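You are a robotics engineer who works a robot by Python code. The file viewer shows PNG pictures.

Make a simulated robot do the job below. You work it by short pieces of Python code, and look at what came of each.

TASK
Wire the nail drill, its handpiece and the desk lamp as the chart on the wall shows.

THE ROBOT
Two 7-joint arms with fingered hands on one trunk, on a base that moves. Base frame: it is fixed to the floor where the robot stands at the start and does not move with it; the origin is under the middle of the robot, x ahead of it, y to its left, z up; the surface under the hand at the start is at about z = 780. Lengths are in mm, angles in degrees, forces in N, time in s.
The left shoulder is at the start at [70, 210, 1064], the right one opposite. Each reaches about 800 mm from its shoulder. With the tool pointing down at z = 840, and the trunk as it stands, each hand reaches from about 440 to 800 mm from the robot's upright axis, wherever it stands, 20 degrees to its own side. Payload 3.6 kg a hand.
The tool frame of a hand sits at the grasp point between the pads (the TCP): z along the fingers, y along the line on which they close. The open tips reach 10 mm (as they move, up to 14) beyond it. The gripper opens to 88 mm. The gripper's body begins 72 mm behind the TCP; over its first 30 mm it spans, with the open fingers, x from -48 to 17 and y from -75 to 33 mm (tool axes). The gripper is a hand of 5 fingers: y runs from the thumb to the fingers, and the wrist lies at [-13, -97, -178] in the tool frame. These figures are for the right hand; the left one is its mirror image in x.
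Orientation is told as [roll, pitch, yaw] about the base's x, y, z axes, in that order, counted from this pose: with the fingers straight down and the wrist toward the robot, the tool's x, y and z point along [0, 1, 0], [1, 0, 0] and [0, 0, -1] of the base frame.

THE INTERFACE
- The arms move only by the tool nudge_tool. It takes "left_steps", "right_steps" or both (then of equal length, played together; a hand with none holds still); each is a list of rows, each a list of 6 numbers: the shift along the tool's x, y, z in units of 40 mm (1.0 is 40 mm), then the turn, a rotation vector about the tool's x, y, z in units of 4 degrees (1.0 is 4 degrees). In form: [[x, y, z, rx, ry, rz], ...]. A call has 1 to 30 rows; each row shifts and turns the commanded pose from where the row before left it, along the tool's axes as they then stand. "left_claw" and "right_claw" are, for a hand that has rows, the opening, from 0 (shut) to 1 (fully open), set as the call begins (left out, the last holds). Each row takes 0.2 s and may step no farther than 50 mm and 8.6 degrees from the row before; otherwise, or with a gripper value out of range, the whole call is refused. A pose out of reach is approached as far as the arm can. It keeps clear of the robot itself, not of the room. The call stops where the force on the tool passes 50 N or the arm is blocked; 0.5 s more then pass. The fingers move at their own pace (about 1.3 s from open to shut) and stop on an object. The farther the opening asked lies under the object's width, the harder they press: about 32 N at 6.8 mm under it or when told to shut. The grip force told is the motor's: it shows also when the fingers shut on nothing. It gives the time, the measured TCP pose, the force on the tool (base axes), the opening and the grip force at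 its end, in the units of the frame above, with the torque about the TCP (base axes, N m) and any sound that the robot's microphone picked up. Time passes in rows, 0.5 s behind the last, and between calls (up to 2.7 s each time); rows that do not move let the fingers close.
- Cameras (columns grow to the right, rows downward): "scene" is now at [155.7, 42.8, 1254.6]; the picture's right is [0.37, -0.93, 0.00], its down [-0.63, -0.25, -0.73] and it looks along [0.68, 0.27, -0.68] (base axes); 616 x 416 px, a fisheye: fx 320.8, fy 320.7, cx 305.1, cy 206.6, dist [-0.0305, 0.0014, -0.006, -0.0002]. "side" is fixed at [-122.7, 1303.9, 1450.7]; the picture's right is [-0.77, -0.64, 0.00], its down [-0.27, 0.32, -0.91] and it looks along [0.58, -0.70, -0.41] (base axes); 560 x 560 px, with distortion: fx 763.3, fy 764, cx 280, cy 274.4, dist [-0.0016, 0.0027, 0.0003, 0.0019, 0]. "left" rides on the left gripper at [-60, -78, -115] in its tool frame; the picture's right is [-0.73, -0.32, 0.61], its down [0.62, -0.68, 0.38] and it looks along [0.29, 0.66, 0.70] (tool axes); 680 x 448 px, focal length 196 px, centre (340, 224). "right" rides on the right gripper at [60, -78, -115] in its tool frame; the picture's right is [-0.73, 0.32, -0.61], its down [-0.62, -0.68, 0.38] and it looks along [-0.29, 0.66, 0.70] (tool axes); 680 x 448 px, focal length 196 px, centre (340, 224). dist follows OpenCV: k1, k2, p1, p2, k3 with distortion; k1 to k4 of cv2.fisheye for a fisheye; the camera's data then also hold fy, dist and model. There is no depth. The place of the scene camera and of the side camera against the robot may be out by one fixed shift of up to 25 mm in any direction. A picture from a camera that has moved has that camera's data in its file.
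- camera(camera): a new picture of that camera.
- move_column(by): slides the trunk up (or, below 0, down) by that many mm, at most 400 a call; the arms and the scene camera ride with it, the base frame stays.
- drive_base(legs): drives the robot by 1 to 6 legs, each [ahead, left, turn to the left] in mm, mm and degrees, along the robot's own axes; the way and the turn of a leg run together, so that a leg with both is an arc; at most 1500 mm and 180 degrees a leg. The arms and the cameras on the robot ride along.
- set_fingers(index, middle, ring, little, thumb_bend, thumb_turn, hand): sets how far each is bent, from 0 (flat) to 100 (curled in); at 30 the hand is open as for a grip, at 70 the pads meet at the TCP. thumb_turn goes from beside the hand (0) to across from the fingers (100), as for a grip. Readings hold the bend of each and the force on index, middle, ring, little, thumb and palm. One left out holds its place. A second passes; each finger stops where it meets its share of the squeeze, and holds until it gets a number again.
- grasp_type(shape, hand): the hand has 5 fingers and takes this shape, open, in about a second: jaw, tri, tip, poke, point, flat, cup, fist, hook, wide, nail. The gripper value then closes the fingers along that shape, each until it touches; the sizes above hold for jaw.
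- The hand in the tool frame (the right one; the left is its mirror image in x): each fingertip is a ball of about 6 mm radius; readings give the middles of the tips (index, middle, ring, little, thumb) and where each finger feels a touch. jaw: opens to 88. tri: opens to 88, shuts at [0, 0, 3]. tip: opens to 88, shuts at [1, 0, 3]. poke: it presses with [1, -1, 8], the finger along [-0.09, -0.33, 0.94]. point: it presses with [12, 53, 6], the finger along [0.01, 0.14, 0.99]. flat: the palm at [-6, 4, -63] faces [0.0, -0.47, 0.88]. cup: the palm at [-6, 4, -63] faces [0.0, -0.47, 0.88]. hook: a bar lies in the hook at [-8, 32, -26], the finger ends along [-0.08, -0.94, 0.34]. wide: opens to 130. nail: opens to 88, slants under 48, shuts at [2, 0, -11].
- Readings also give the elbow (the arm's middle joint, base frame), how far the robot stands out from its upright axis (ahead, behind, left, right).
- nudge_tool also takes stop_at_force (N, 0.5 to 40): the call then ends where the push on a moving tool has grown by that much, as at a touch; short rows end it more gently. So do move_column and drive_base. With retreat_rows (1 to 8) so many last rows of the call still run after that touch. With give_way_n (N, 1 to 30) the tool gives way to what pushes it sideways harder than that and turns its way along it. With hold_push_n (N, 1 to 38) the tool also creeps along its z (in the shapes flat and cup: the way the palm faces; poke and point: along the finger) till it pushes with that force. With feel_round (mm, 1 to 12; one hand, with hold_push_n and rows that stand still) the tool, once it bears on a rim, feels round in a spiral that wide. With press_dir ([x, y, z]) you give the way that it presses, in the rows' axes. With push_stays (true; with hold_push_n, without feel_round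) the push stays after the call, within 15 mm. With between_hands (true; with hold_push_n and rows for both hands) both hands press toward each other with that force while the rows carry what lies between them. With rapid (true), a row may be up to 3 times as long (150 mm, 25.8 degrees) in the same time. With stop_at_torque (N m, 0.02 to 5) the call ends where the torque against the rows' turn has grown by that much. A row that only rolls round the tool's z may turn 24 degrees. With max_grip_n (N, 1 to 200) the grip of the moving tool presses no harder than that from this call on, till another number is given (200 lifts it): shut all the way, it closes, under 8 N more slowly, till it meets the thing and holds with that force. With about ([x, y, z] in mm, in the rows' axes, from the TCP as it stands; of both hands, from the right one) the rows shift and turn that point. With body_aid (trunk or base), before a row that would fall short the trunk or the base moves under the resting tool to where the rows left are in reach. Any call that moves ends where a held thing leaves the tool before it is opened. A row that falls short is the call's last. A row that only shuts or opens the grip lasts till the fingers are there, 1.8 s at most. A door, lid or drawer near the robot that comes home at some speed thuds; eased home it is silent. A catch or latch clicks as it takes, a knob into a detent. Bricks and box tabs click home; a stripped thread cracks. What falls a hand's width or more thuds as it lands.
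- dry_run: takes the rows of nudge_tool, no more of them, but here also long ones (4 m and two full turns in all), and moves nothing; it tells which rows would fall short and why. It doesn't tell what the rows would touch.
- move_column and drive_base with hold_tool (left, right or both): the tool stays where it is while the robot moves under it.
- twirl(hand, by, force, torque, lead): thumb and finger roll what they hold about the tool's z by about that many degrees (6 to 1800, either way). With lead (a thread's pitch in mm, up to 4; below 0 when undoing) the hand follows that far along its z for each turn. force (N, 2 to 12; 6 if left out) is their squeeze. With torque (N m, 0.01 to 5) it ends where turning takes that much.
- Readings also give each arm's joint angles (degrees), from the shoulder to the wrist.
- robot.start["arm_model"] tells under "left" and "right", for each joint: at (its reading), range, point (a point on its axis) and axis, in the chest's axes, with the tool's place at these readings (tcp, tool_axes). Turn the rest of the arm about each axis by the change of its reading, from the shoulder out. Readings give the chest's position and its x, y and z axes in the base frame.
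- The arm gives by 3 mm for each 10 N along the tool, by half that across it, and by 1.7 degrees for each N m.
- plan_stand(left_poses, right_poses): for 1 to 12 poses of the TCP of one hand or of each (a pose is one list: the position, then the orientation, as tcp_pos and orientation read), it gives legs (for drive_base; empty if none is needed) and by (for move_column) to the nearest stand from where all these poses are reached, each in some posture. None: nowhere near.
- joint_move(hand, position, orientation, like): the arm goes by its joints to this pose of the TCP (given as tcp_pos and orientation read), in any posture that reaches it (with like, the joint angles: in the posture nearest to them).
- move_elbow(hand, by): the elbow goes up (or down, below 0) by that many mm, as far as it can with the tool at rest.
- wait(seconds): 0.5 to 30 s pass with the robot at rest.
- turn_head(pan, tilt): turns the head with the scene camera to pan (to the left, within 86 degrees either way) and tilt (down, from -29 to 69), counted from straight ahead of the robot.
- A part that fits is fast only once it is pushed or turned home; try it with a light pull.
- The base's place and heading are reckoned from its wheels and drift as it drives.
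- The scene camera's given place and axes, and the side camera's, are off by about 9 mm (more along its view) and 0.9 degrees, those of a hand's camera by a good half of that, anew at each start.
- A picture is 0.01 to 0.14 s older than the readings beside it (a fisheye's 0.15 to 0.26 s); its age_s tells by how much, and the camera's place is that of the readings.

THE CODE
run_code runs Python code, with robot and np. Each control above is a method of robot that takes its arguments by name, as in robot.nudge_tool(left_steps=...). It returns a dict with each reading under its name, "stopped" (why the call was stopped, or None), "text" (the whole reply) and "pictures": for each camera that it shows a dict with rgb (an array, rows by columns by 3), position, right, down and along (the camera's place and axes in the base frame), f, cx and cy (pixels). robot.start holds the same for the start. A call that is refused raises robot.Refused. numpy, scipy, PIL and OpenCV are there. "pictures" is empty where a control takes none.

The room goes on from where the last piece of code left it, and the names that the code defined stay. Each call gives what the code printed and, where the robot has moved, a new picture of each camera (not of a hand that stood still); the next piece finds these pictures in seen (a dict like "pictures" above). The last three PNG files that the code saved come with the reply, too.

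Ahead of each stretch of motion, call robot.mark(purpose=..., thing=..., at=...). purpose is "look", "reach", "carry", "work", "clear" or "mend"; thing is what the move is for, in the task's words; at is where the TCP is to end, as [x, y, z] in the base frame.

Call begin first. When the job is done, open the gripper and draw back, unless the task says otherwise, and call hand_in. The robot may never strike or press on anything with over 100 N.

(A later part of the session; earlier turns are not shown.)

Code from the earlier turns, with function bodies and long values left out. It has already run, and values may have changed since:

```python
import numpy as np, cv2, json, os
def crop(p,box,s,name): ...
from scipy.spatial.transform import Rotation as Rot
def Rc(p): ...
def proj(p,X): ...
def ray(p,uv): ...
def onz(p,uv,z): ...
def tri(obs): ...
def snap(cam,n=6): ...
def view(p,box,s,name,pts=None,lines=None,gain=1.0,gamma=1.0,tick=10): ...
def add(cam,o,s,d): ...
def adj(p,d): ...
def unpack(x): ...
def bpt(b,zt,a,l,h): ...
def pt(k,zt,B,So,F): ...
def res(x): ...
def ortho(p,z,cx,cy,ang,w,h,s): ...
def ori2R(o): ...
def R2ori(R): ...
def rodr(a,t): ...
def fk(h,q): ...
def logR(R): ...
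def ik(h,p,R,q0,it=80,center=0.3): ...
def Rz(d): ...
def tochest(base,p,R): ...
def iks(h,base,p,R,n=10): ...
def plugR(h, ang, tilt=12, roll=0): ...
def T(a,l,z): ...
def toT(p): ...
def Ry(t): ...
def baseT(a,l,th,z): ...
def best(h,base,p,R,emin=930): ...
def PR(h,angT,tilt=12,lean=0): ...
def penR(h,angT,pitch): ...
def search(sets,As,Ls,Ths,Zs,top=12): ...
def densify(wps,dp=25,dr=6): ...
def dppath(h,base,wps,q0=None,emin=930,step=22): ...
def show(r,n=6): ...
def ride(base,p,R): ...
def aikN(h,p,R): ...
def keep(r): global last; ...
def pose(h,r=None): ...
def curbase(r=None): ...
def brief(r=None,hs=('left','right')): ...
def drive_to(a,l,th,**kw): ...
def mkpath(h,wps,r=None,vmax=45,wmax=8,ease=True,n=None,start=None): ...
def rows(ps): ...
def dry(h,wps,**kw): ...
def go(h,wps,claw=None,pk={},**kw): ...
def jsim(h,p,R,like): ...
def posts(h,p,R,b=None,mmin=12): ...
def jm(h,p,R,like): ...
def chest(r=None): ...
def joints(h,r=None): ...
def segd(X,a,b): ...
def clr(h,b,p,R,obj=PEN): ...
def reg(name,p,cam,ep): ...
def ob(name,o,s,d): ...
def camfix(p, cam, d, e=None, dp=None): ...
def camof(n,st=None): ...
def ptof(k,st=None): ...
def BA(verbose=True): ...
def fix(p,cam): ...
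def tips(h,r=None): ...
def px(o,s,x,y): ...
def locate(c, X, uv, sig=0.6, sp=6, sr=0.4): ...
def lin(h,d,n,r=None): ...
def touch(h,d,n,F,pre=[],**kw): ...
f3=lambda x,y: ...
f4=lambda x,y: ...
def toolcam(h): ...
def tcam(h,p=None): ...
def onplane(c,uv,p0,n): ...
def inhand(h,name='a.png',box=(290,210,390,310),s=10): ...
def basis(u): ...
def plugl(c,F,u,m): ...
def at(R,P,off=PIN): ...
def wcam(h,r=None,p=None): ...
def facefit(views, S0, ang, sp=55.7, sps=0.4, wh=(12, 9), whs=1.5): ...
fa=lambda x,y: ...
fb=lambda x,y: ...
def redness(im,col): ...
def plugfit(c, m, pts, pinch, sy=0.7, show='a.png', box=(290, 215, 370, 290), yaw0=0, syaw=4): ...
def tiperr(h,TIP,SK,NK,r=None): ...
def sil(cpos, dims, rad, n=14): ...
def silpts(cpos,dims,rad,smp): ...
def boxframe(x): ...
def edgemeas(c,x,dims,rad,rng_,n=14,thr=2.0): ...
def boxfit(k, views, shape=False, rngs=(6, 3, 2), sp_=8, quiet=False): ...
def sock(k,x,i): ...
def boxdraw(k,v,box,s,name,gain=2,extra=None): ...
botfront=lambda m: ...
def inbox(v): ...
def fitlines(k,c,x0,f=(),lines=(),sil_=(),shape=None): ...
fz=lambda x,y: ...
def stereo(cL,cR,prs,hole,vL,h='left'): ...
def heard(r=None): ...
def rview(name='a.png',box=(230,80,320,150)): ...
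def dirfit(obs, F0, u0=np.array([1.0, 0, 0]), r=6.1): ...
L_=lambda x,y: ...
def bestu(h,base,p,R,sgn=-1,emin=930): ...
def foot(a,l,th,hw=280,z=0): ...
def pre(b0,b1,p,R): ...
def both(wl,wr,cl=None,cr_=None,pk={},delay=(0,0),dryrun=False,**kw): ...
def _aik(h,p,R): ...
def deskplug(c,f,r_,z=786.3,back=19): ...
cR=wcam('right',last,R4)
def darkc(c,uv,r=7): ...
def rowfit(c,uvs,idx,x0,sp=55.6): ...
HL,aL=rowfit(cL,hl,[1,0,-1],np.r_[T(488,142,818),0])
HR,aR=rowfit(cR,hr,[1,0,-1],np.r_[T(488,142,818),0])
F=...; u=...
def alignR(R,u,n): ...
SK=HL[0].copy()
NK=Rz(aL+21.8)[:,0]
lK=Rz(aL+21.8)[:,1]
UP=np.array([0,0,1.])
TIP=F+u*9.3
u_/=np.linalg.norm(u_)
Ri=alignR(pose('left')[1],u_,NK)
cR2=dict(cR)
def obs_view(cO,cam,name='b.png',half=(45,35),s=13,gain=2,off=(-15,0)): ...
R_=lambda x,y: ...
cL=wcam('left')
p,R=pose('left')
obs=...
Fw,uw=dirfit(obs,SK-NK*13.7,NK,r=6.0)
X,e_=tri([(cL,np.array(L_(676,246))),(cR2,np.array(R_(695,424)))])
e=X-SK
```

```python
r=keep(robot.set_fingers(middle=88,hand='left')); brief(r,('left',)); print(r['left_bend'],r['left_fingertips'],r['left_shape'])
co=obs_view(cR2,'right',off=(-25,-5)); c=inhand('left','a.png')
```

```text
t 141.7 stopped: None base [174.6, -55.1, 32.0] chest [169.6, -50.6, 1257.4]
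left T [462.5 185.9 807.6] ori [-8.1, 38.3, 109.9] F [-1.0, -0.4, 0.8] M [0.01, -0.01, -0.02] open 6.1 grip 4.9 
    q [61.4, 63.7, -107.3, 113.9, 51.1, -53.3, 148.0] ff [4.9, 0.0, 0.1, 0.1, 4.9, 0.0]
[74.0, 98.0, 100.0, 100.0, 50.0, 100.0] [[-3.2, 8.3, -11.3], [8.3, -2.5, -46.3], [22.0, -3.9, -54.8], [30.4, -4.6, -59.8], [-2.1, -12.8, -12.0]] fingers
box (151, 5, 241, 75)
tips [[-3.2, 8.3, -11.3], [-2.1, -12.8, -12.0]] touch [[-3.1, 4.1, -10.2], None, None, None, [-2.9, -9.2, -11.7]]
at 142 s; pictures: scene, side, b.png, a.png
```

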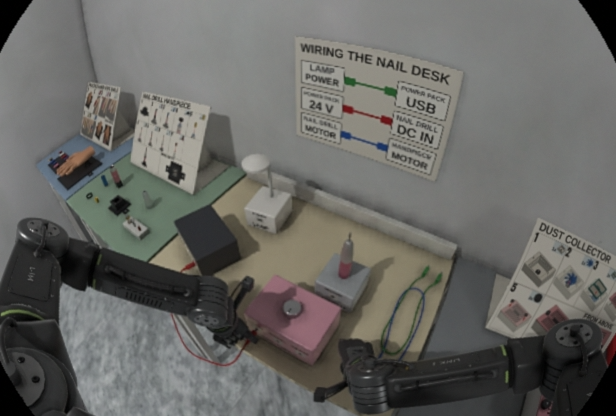

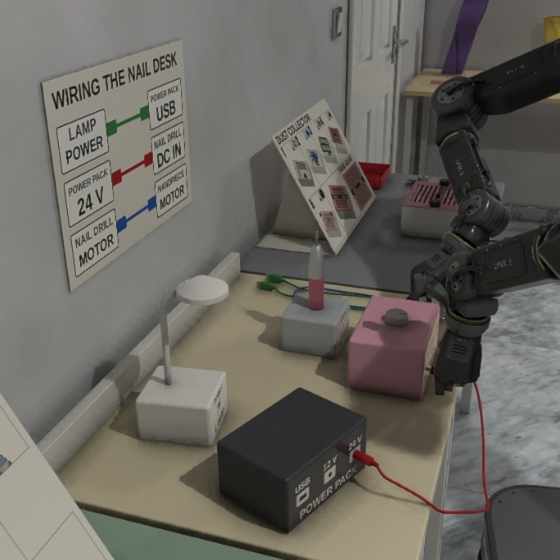

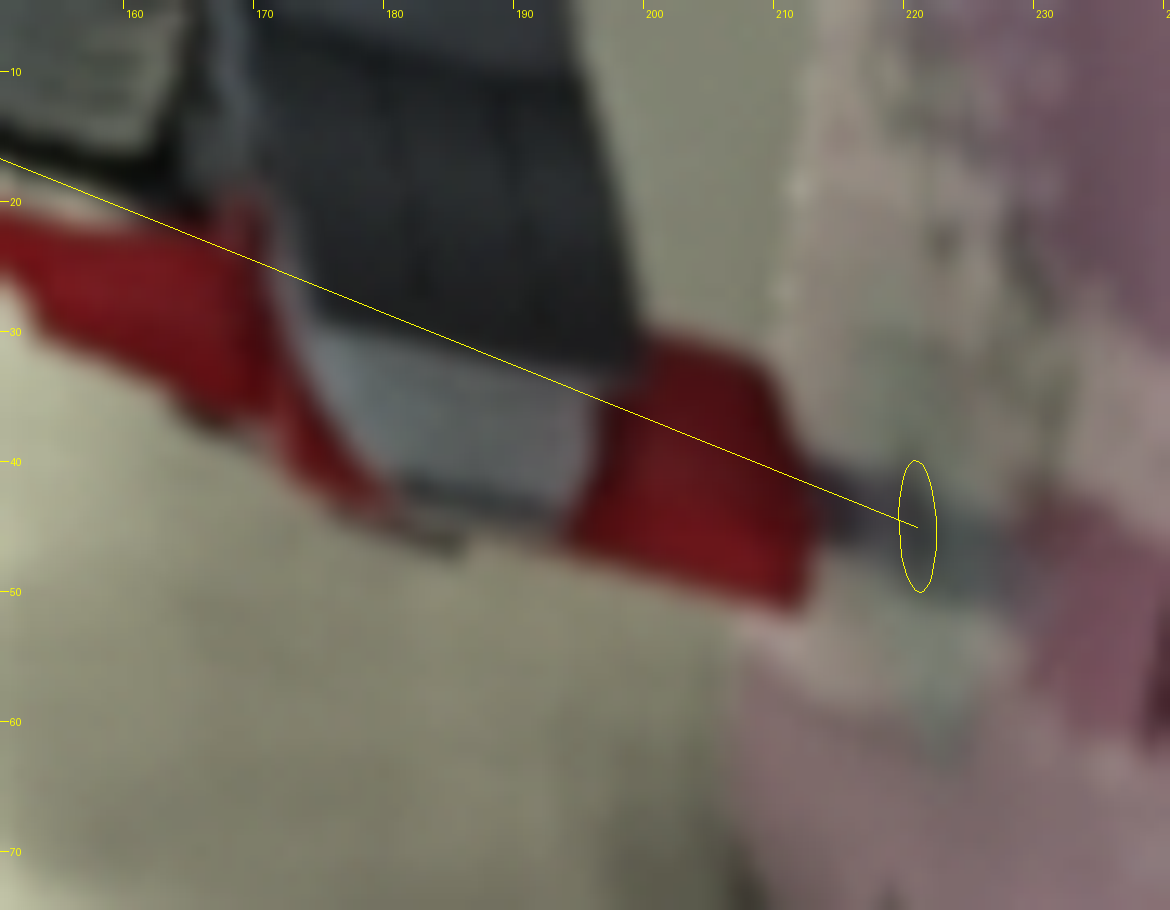

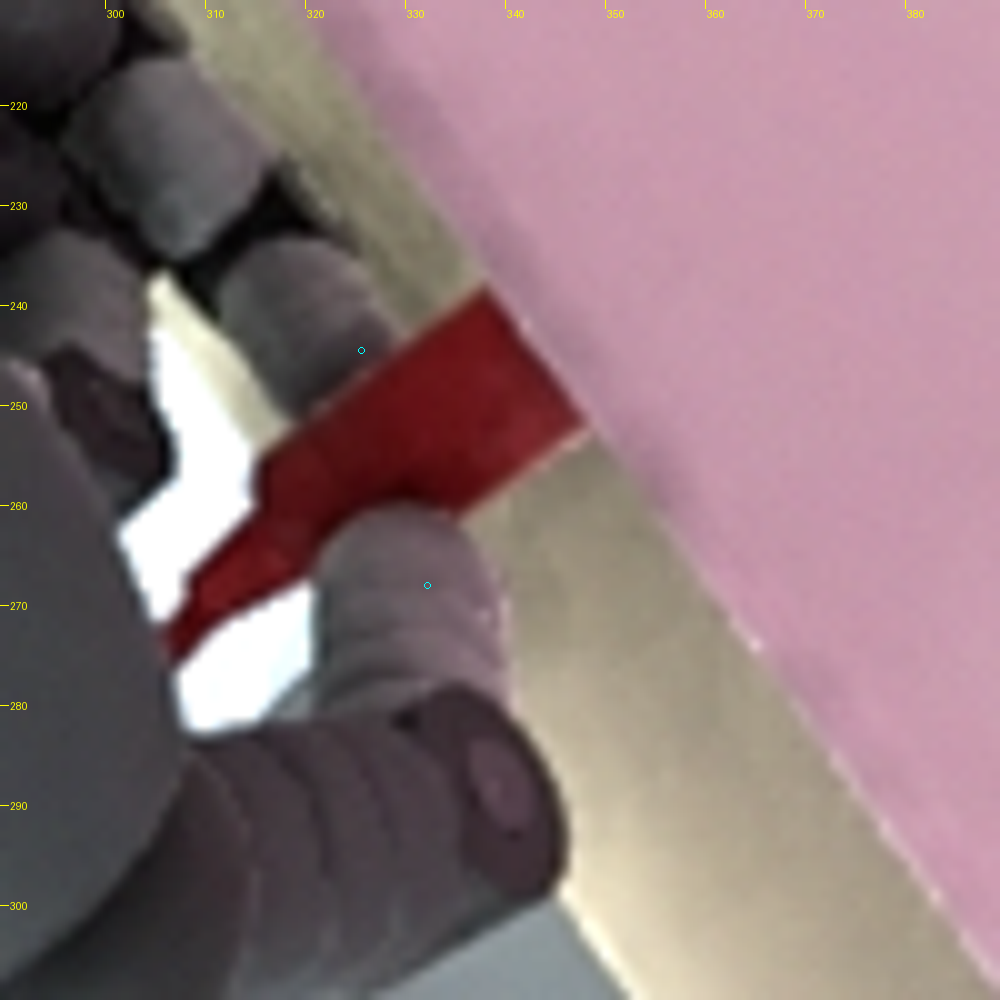

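```python
r=robot.camera(camera='left'); print(r['text'][:1500])
```

```text
taken
at 142 s; pictures: none, as the robot has not moved
```

```python
co=obs_view(cR2,'right',off=(-35,-10),half=(55,35),s=10); c=inhand('left','a.png',box=(260,190,380,300),s=9)
```

```text
box (131, 0, 241, 70)
tips [[-3.2, 8.3, -11.3], [-2.1, -12.8, -12.0]] touch [[-3.1, 4.1, -10.2], None, None, None, [-2.9, -9.2, -11.7]]
at 142 s; pictures: b.png, a.png
```

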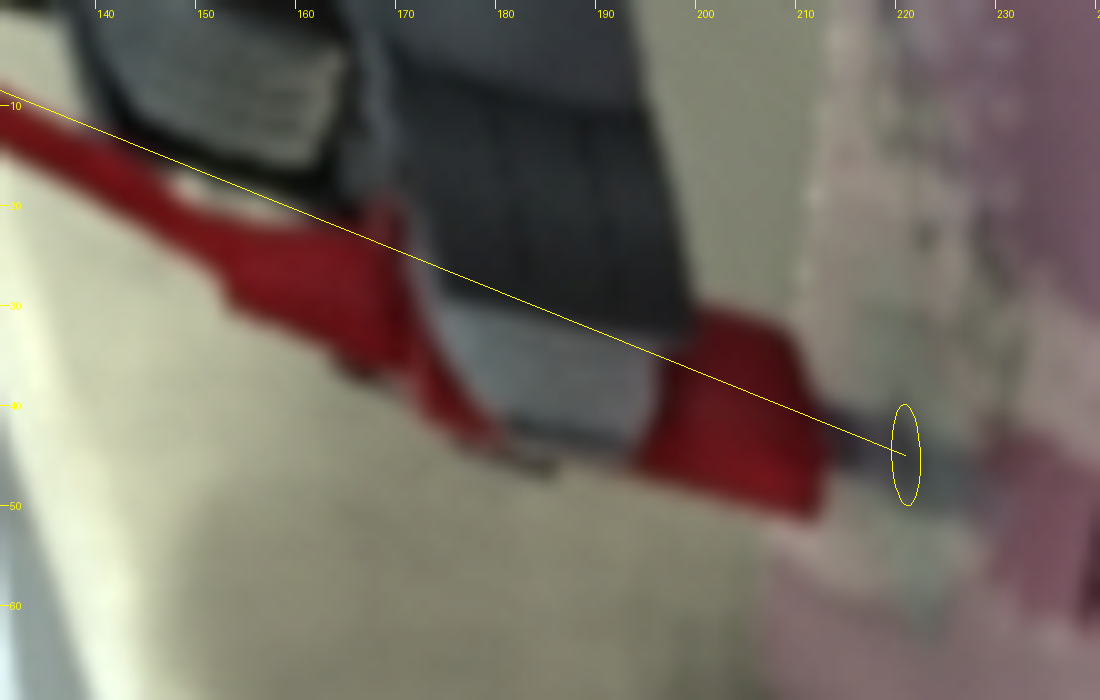

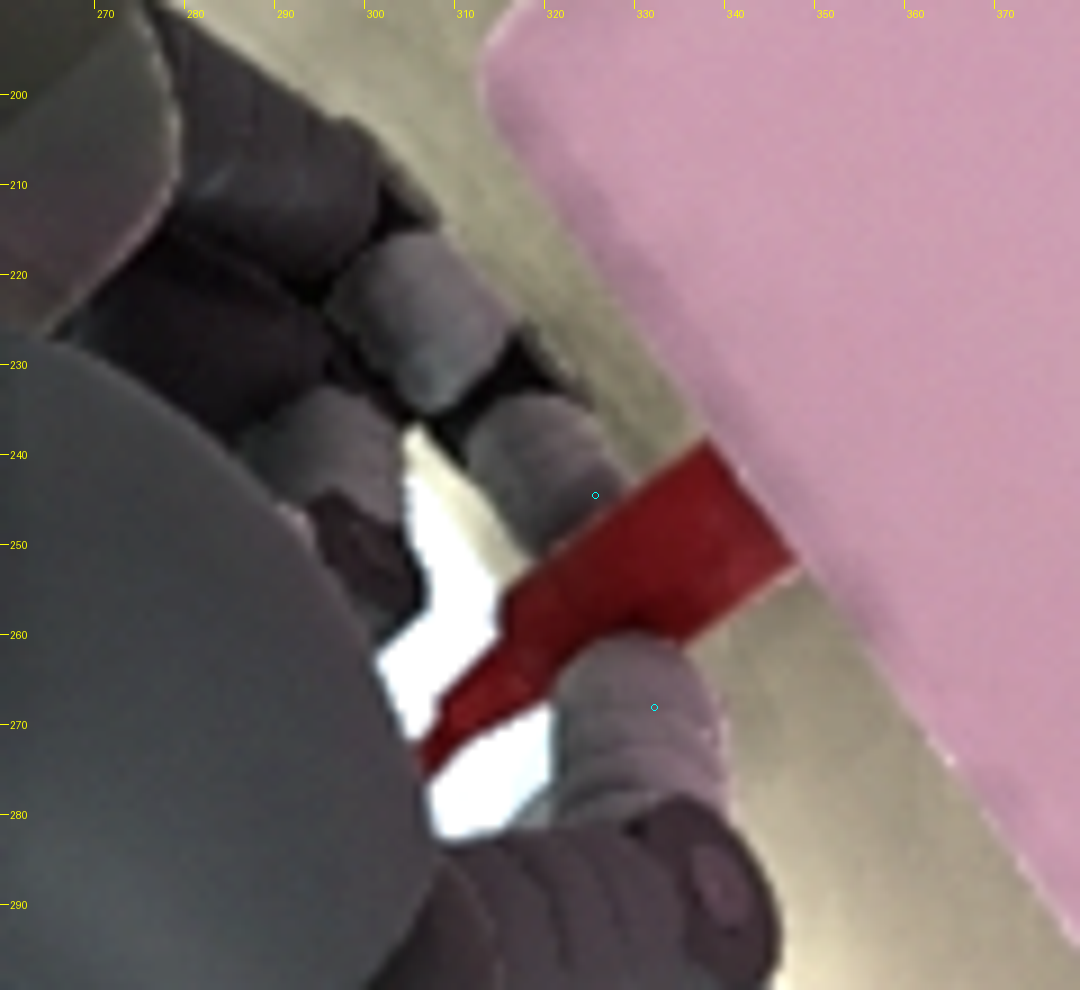

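```python
r=keep(robot.set_fingers(middle=85,hand='left')); brief(r,('left',)); print(r['left_bend'],r['left_fingertips'],r['left_shape']); print(r['text'][:300])
co=obs_view(cR2,'right',off=(-35,-10),half=(55,35),s=10); c=inhand('left','a.png')
```

```text
t 142.6 stopped: None base [174.6, -55.1, 32.0] chest [169.6, -50.6, 1257.4]
left T [462.5 185.9 807.6] ori [-8.1, 38.2, 109.9] F [-1.7, -1.1, 0.4] M [-0.01, -0.02, -0.01] open 6.0 grip 5.4 
    q [61.4, 63.7, -107.3, 113.9, 51.1, -53.3, 148.0] ff [4.8, 0.1, 0.0, 0.1, 4.9, 0.0]
[74.0, 95.0, 100.0, 100.0, 50.0, 100.0] [[-3.2, 8.3, -11.3], [8.1, -3.8, -42.5], [22.0, -3.9, -54.8], [30.4, -4.6, -59.8], [-2.1, -12.8, -12.0]] fingers
time: 142.6
left_tcp_pos: [360.4, 344.4, 807.6]
left_orientation: [-8.1, 38.2, 109.9]
left_contact_force: [-1.7, -1.1, 0.4]
left_mean force: [-0.92, -0.51, -0.06]
left_ft_torque: [-0.01, -0.02, -0.01]
left_opening: 6.0
left_gripper_force: 5.4
left_shape: fingers
left_bend: [74.0, 95.0, 100.0, 100.0,
box (131, 0, 241, 70)
tips [[-3.2, 8.3, -11.3], [-2.1, -12.8, -12.0]] touch [[-3.1, 3.1, -10.6], None, None, None, [-3.2, -9.6, -11.5]]
at 143 s; pictures: scene, side, b.png, a.png
```

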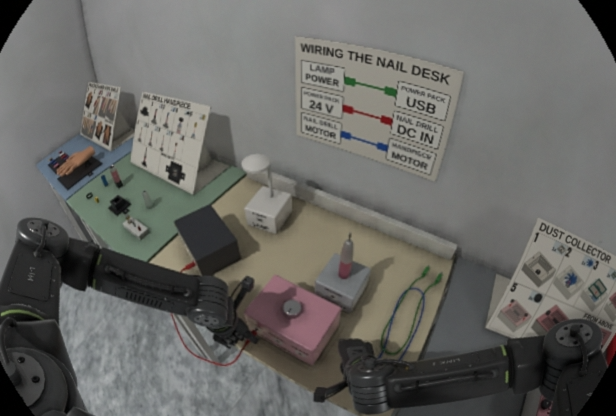

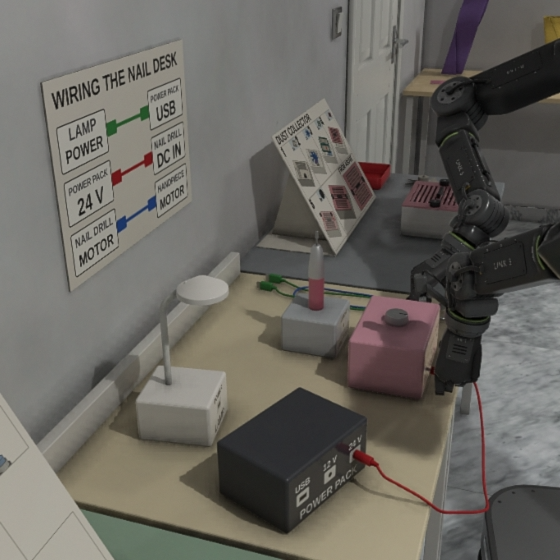

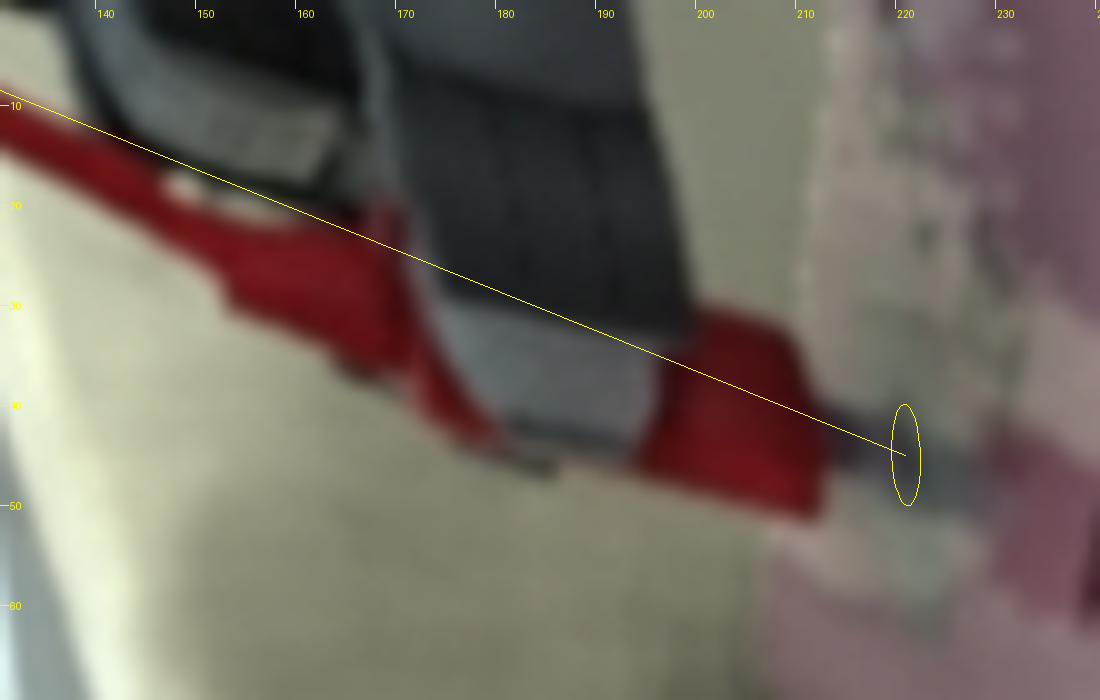

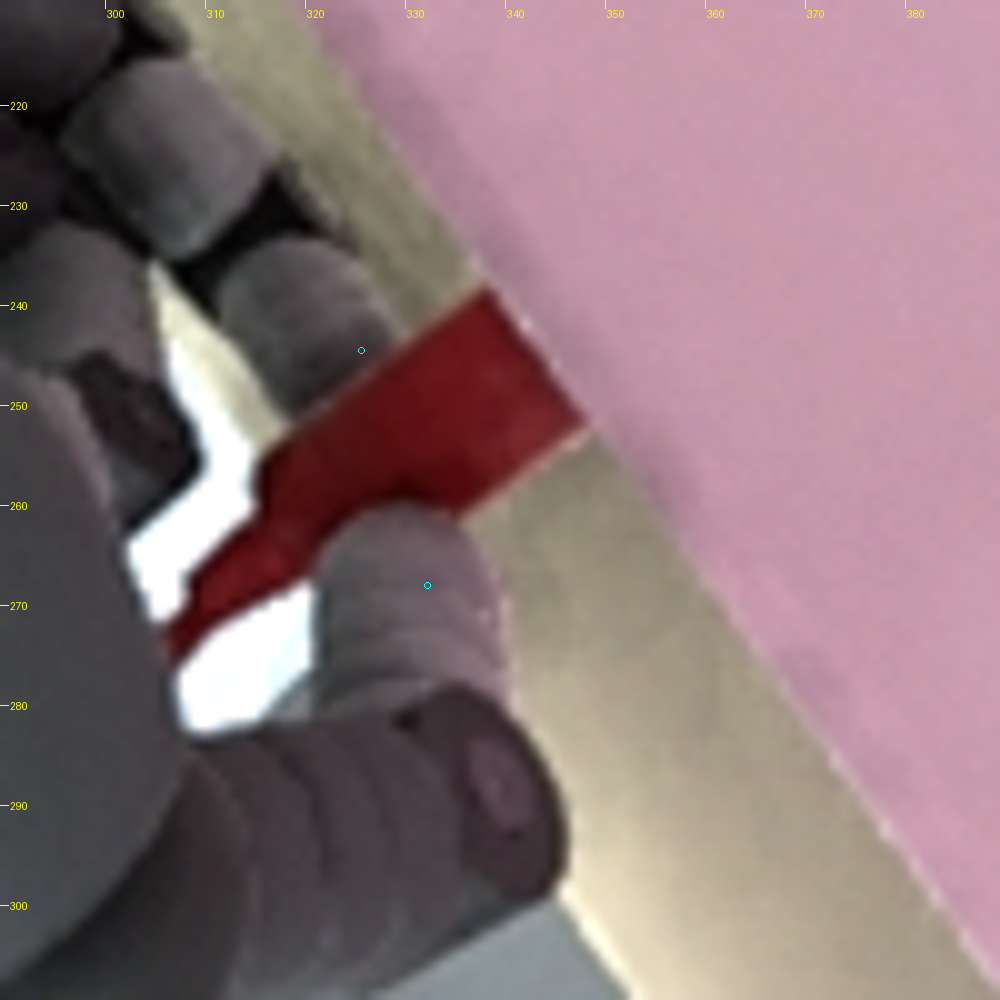

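```python
r=keep(robot.set_fingers(middle=77,hand='left')); brief(r,('left',)); print(r['left_bend'],r['left_fingertips'])
co=obs_view(cR2,'right',off=(-35,-10),half=(55,35),s=10); c=inhand('left','a.png')
```

```text
t 143.5 stopped: None base [174.6, -55.1, 32.0] chest [169.6, -50.6, 1257.4]
left T [462.5 185.9 807.6] ori [-8.1, 38.3, 109.9] F [-0.7, -0.5, -0.1] M [0.02, 0.0, 0.01] open 6.0 grip 5.0 
    q [61.4, 63.7, -107.3, 113.9, 51.1, -53.3, 148.0] ff [4.8, 0.1, 0.1, 0.1, 5.0, 0.1]
[74.0, 92.0, 100.0, 100.0, 50.0, 100.0] [[-3.2, 8.3, -11.3], [7.8, -3.8, -38.7], [22.0, -3.9, -54.8], [30.4, -4.6, -59.8], [-2.1, -12.8, -12.0]]
box (131, 0, 241, 70)
tips [[-3.2, 8.3, -11.3], [-2.1, -12.8, -12.0]] touch [[-3.0, 4.3, -11.9], None, None, None, [-3.1, -8.6, -12.4]]
at 144 s; pictures: scene, side, b.png, a.png
```

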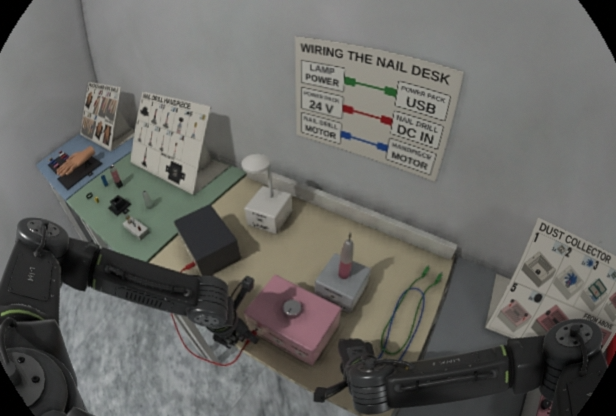

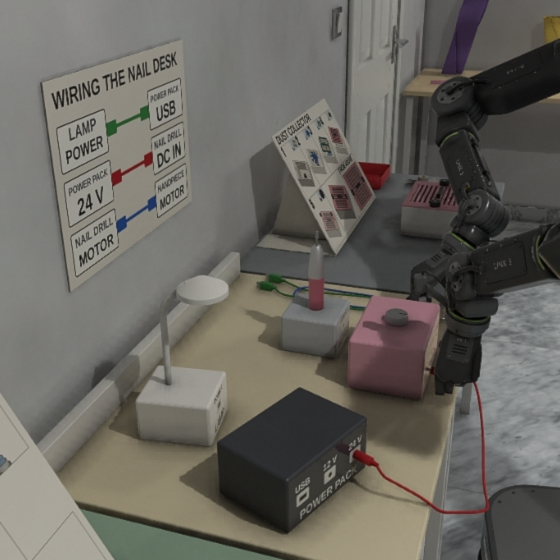

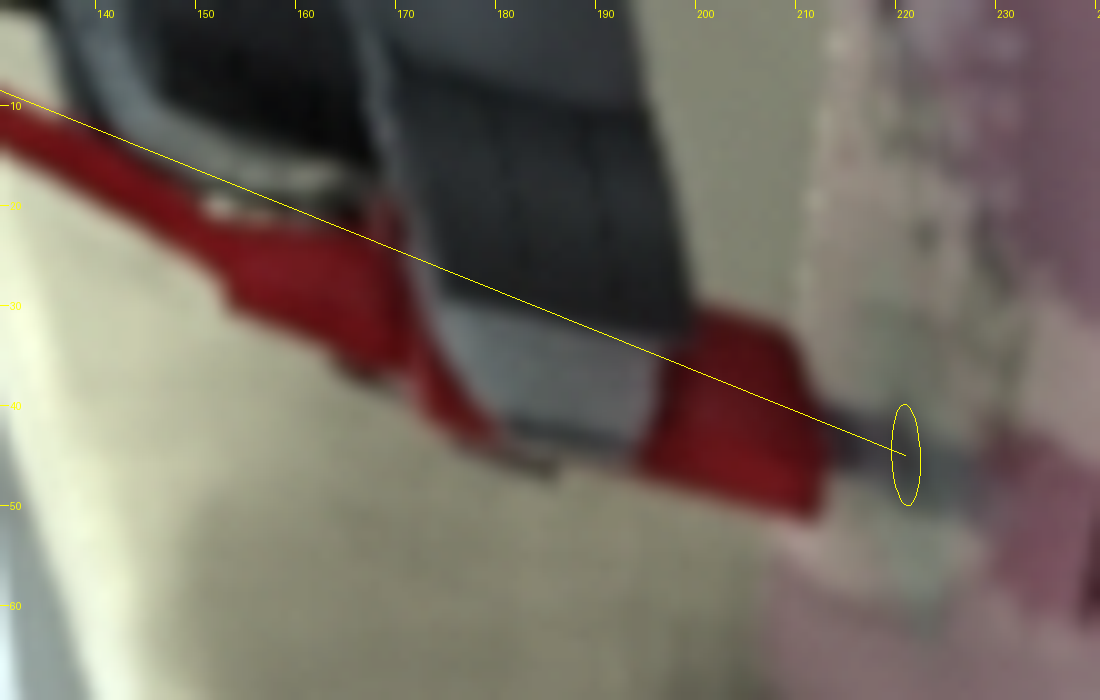

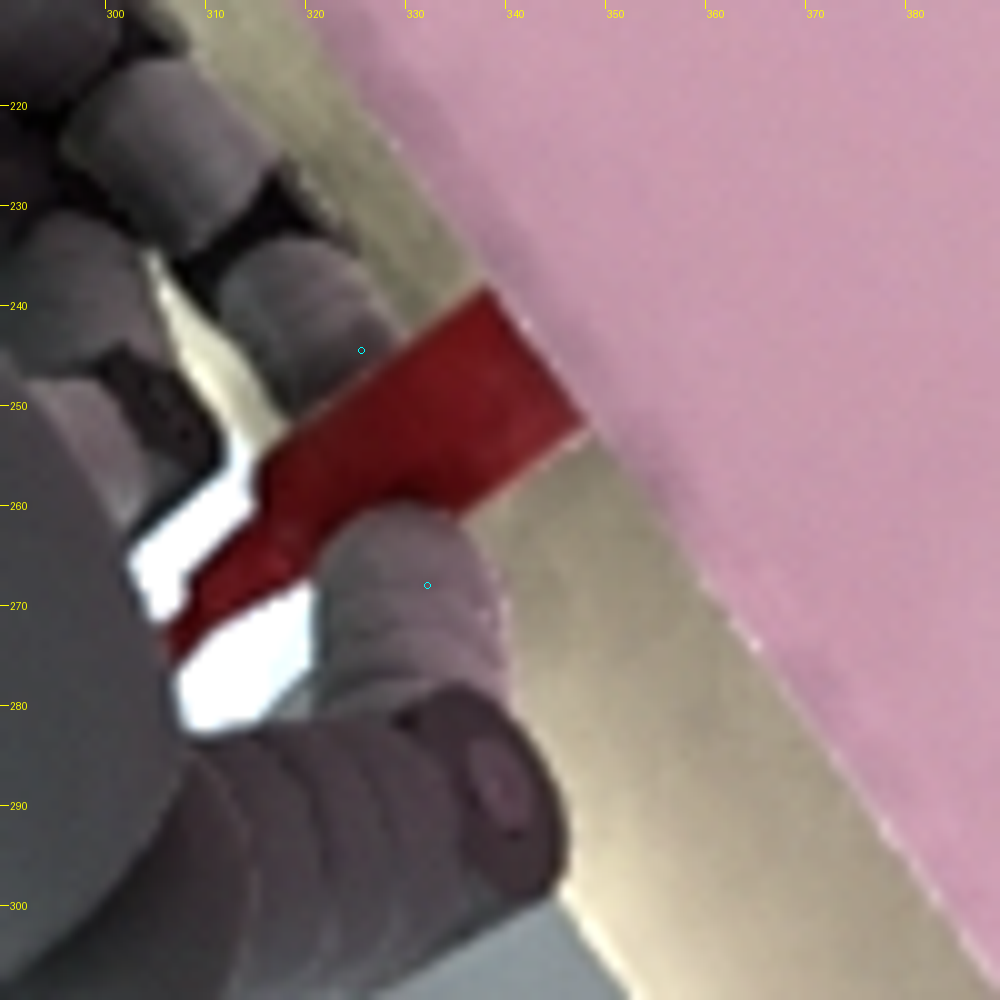

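```python
for k in range(2):
    r=keep(robot.set_fingers(middle=85,hand='left')); print(r['left_bend'],r['left_fingertips'][1],r['left_finger forces'],r.get('left_touch'))
    if r['left_finger forces'][1]>0.6: break
co=obs_view(cR2,'right',off=(-35,-10),half=(55,35),s=10); c=inhand('left','a.png')
```

```text
[75.0, 92.0, 100.0, 100.0, 50.0, 100.0] [7.2, -6.9, -38.4] [5.1, 0.1, 0.0, 0.0, 5.3, 0.0] [[-2.4, 4.1, -10.0], None, None, None, [-2.6, -9.2, -11.9]]
[75.0, 91.0, 100.0, 100.0, 50.0, 100.0] [6.9, -7.9, -37.1] [5.1, 0.0, 0.0, 0.1, 5.2, 0.0] [[-2.9, 3.8, -11.0], None, None, None, [-2.7, -8.9, -12.3]]
box (131, 0, 241, 70)
tips [[-3.2, 8.3, -11.3], [-2.1, -12.8, -12.0]] touch [[-2.9, 3.8, -11.0], None, None, None, [-2.7, -8.9, -12.3]]
at 145 s; pictures: scene, side, b.png, a.png
```

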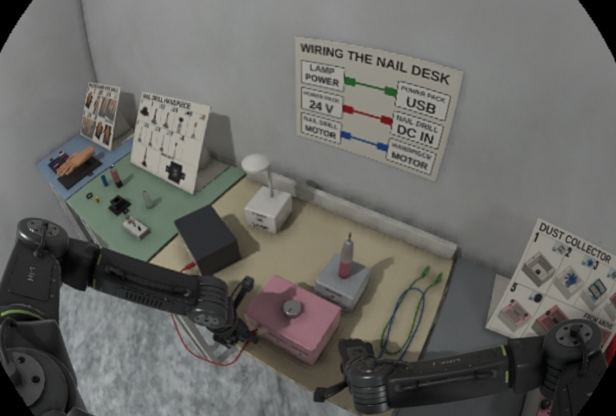

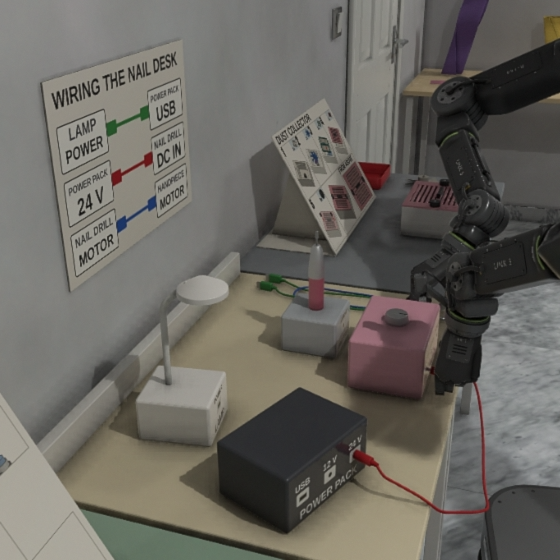

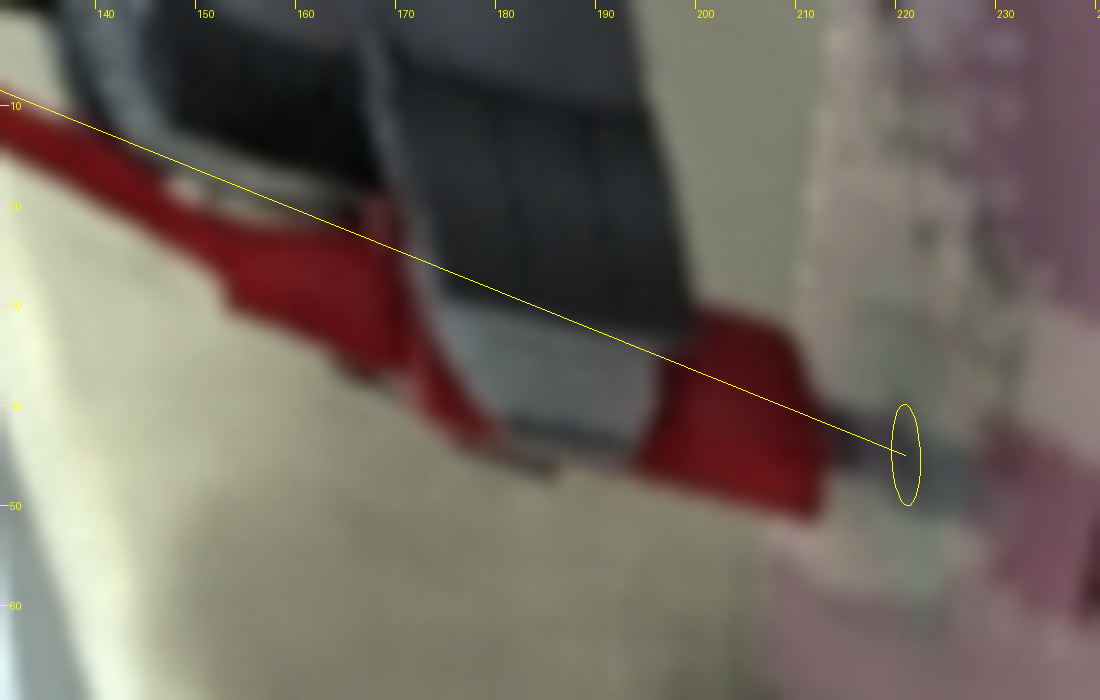

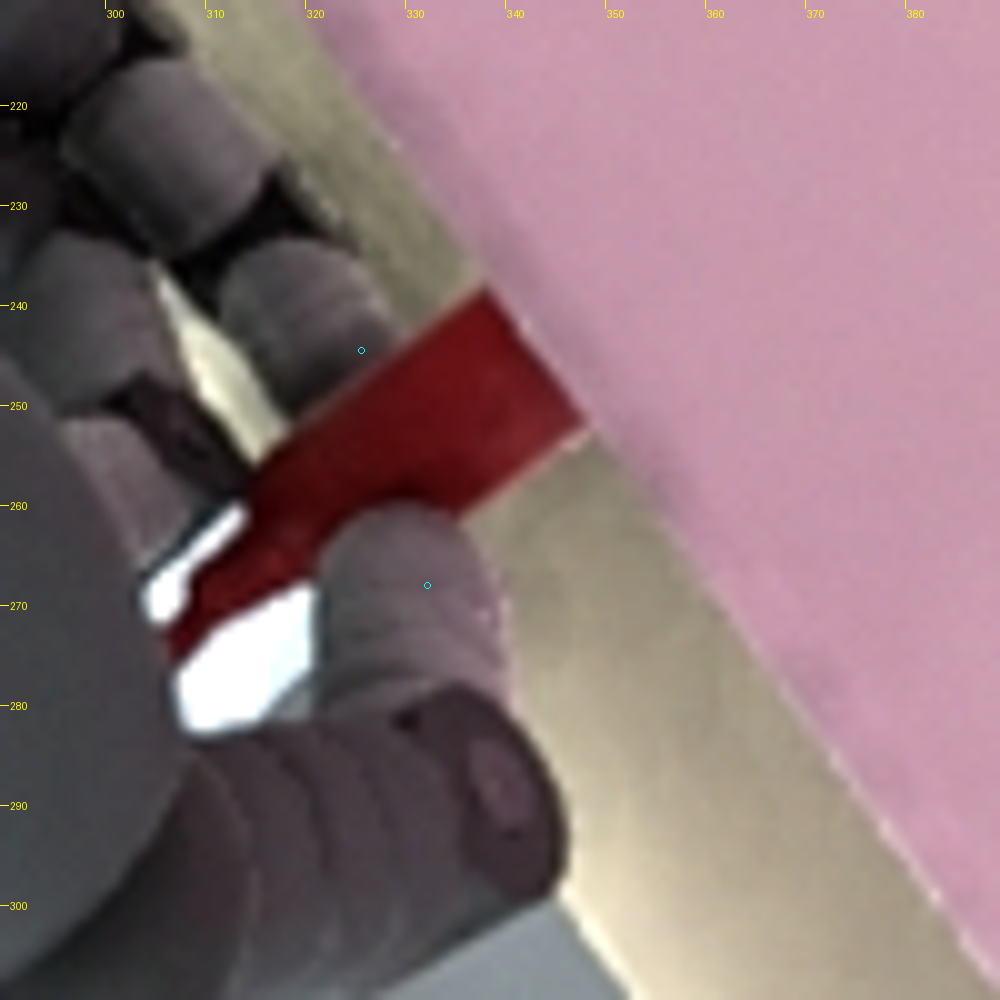

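```python
p,R=pose('left')
r=touch('left',NK*4,5,6,pre=lin('left',UP*2.6+lK*0.8+NK*0.4,2)); tiperr('left',TIP,SK,NK)
co=obs_view(cR2,'right',off=(-25,-10),half=(55,35),s=10); c=inhand('left','a.png')
```

```text
t 147.4 stopped: None base [174.6, -55.1, 32.0] chest [170.1, -50.9, 1258.0]
left T [465.1 186.  811.5] ori [-8.1, 38.2, 109.9] F [-4.6, -1.5, -1.1] M [0.05, -0.01, -0.01] open 6.0 grip 5.8 
    q [61.7, 63.6, -106.9, 113.6, 52.0, -53.6, 147.2] ff [5.2, 0.6, 0.0, 0.0, 4.9, 0.0]
tip: depth 6.0 left 0.6 up 3.5
box (141, 0, 251, 70)
tips [[-3.2, 8.3, -11.3], [-2.1, -12.8, -12.0]] touch [[-3.1, 4.0, -10.9], [5.2, 2.9, -18.6], None, None, [-2.1, -8.3, -11.8]]
at 147 s; pictures: scene, side, b.png, a.png
```

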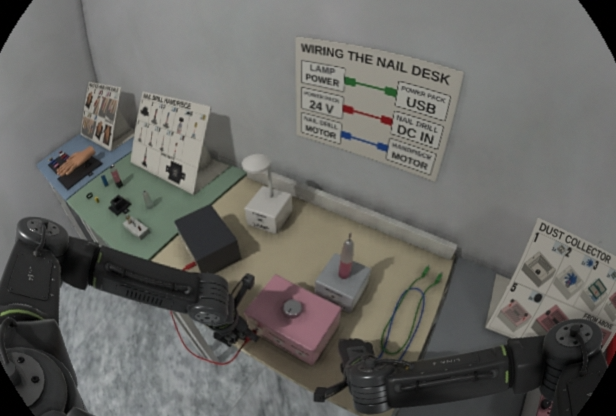

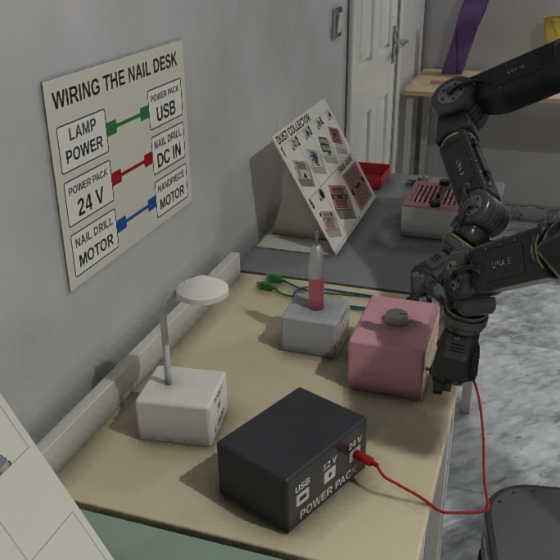

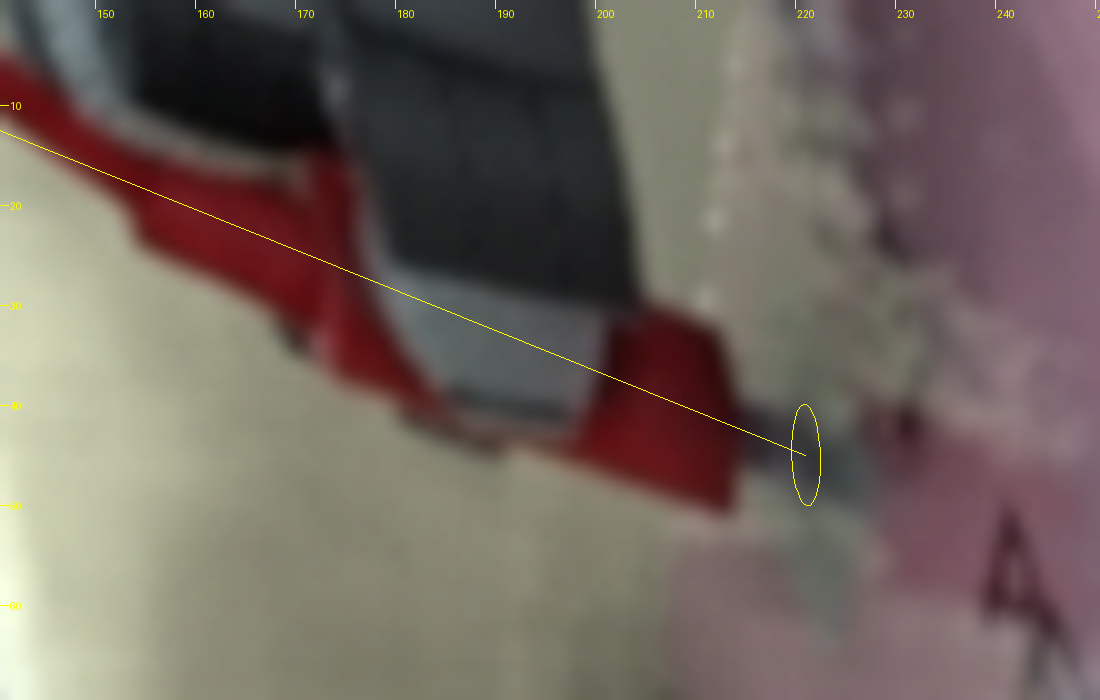

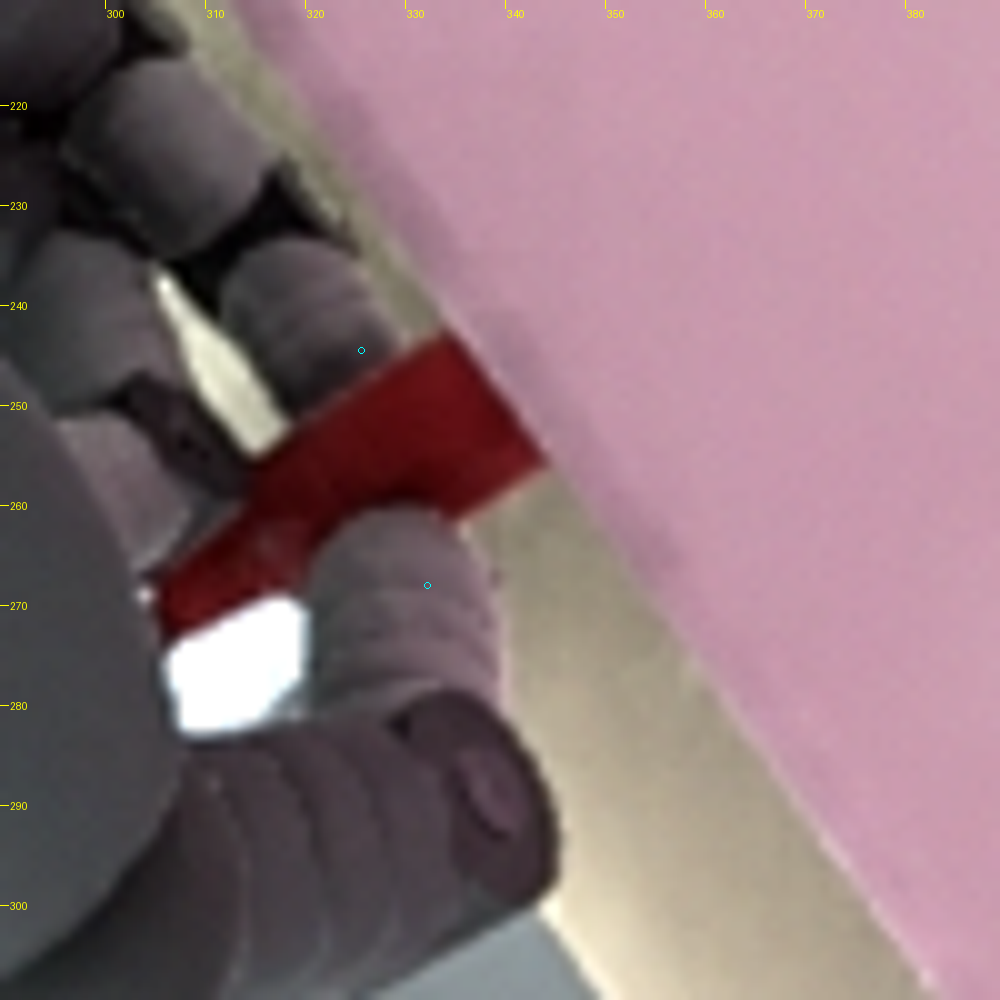

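```python
r=touch('left',NK*6.5,8,7); tiperr('left',TIP,SK,NK)
co=obs_view(cR2,'right',off=(-25,-10),half=(55,35),s=10); c=inhand('left','a.png')
```

```text
t 149.4 stopped: None base [174.6, -55.1, 32.0] chest [170.2, -50.6, 1258.0]
left T [471.9 187.9 812.5] ori [-8.1, 38.2, 110.0] F [-5.3, 0.7, 0.1] M [0.0, -0.06, 0.04] open 5.8 grip 5.2 
    q [62.0, 62.8, -106.4, 112.7, 53.0, -54.0, 146.7] ff [5.3, 0.0, 0.0, 0.0, 4.2, 0.0]
tip: depth 12.8 left 2.5 up 4.5
box (141, 0, 251, 70)
tips [[-3.4, 7.6, -10.6], [-2.1, -12.8, -12.0]] touch [[-3.1, 3.9, -10.5], None, None, None, [-1.8, -7.9, -11.0]]
at 149 s; pictures: scene, left, side, b.png, a.png
```

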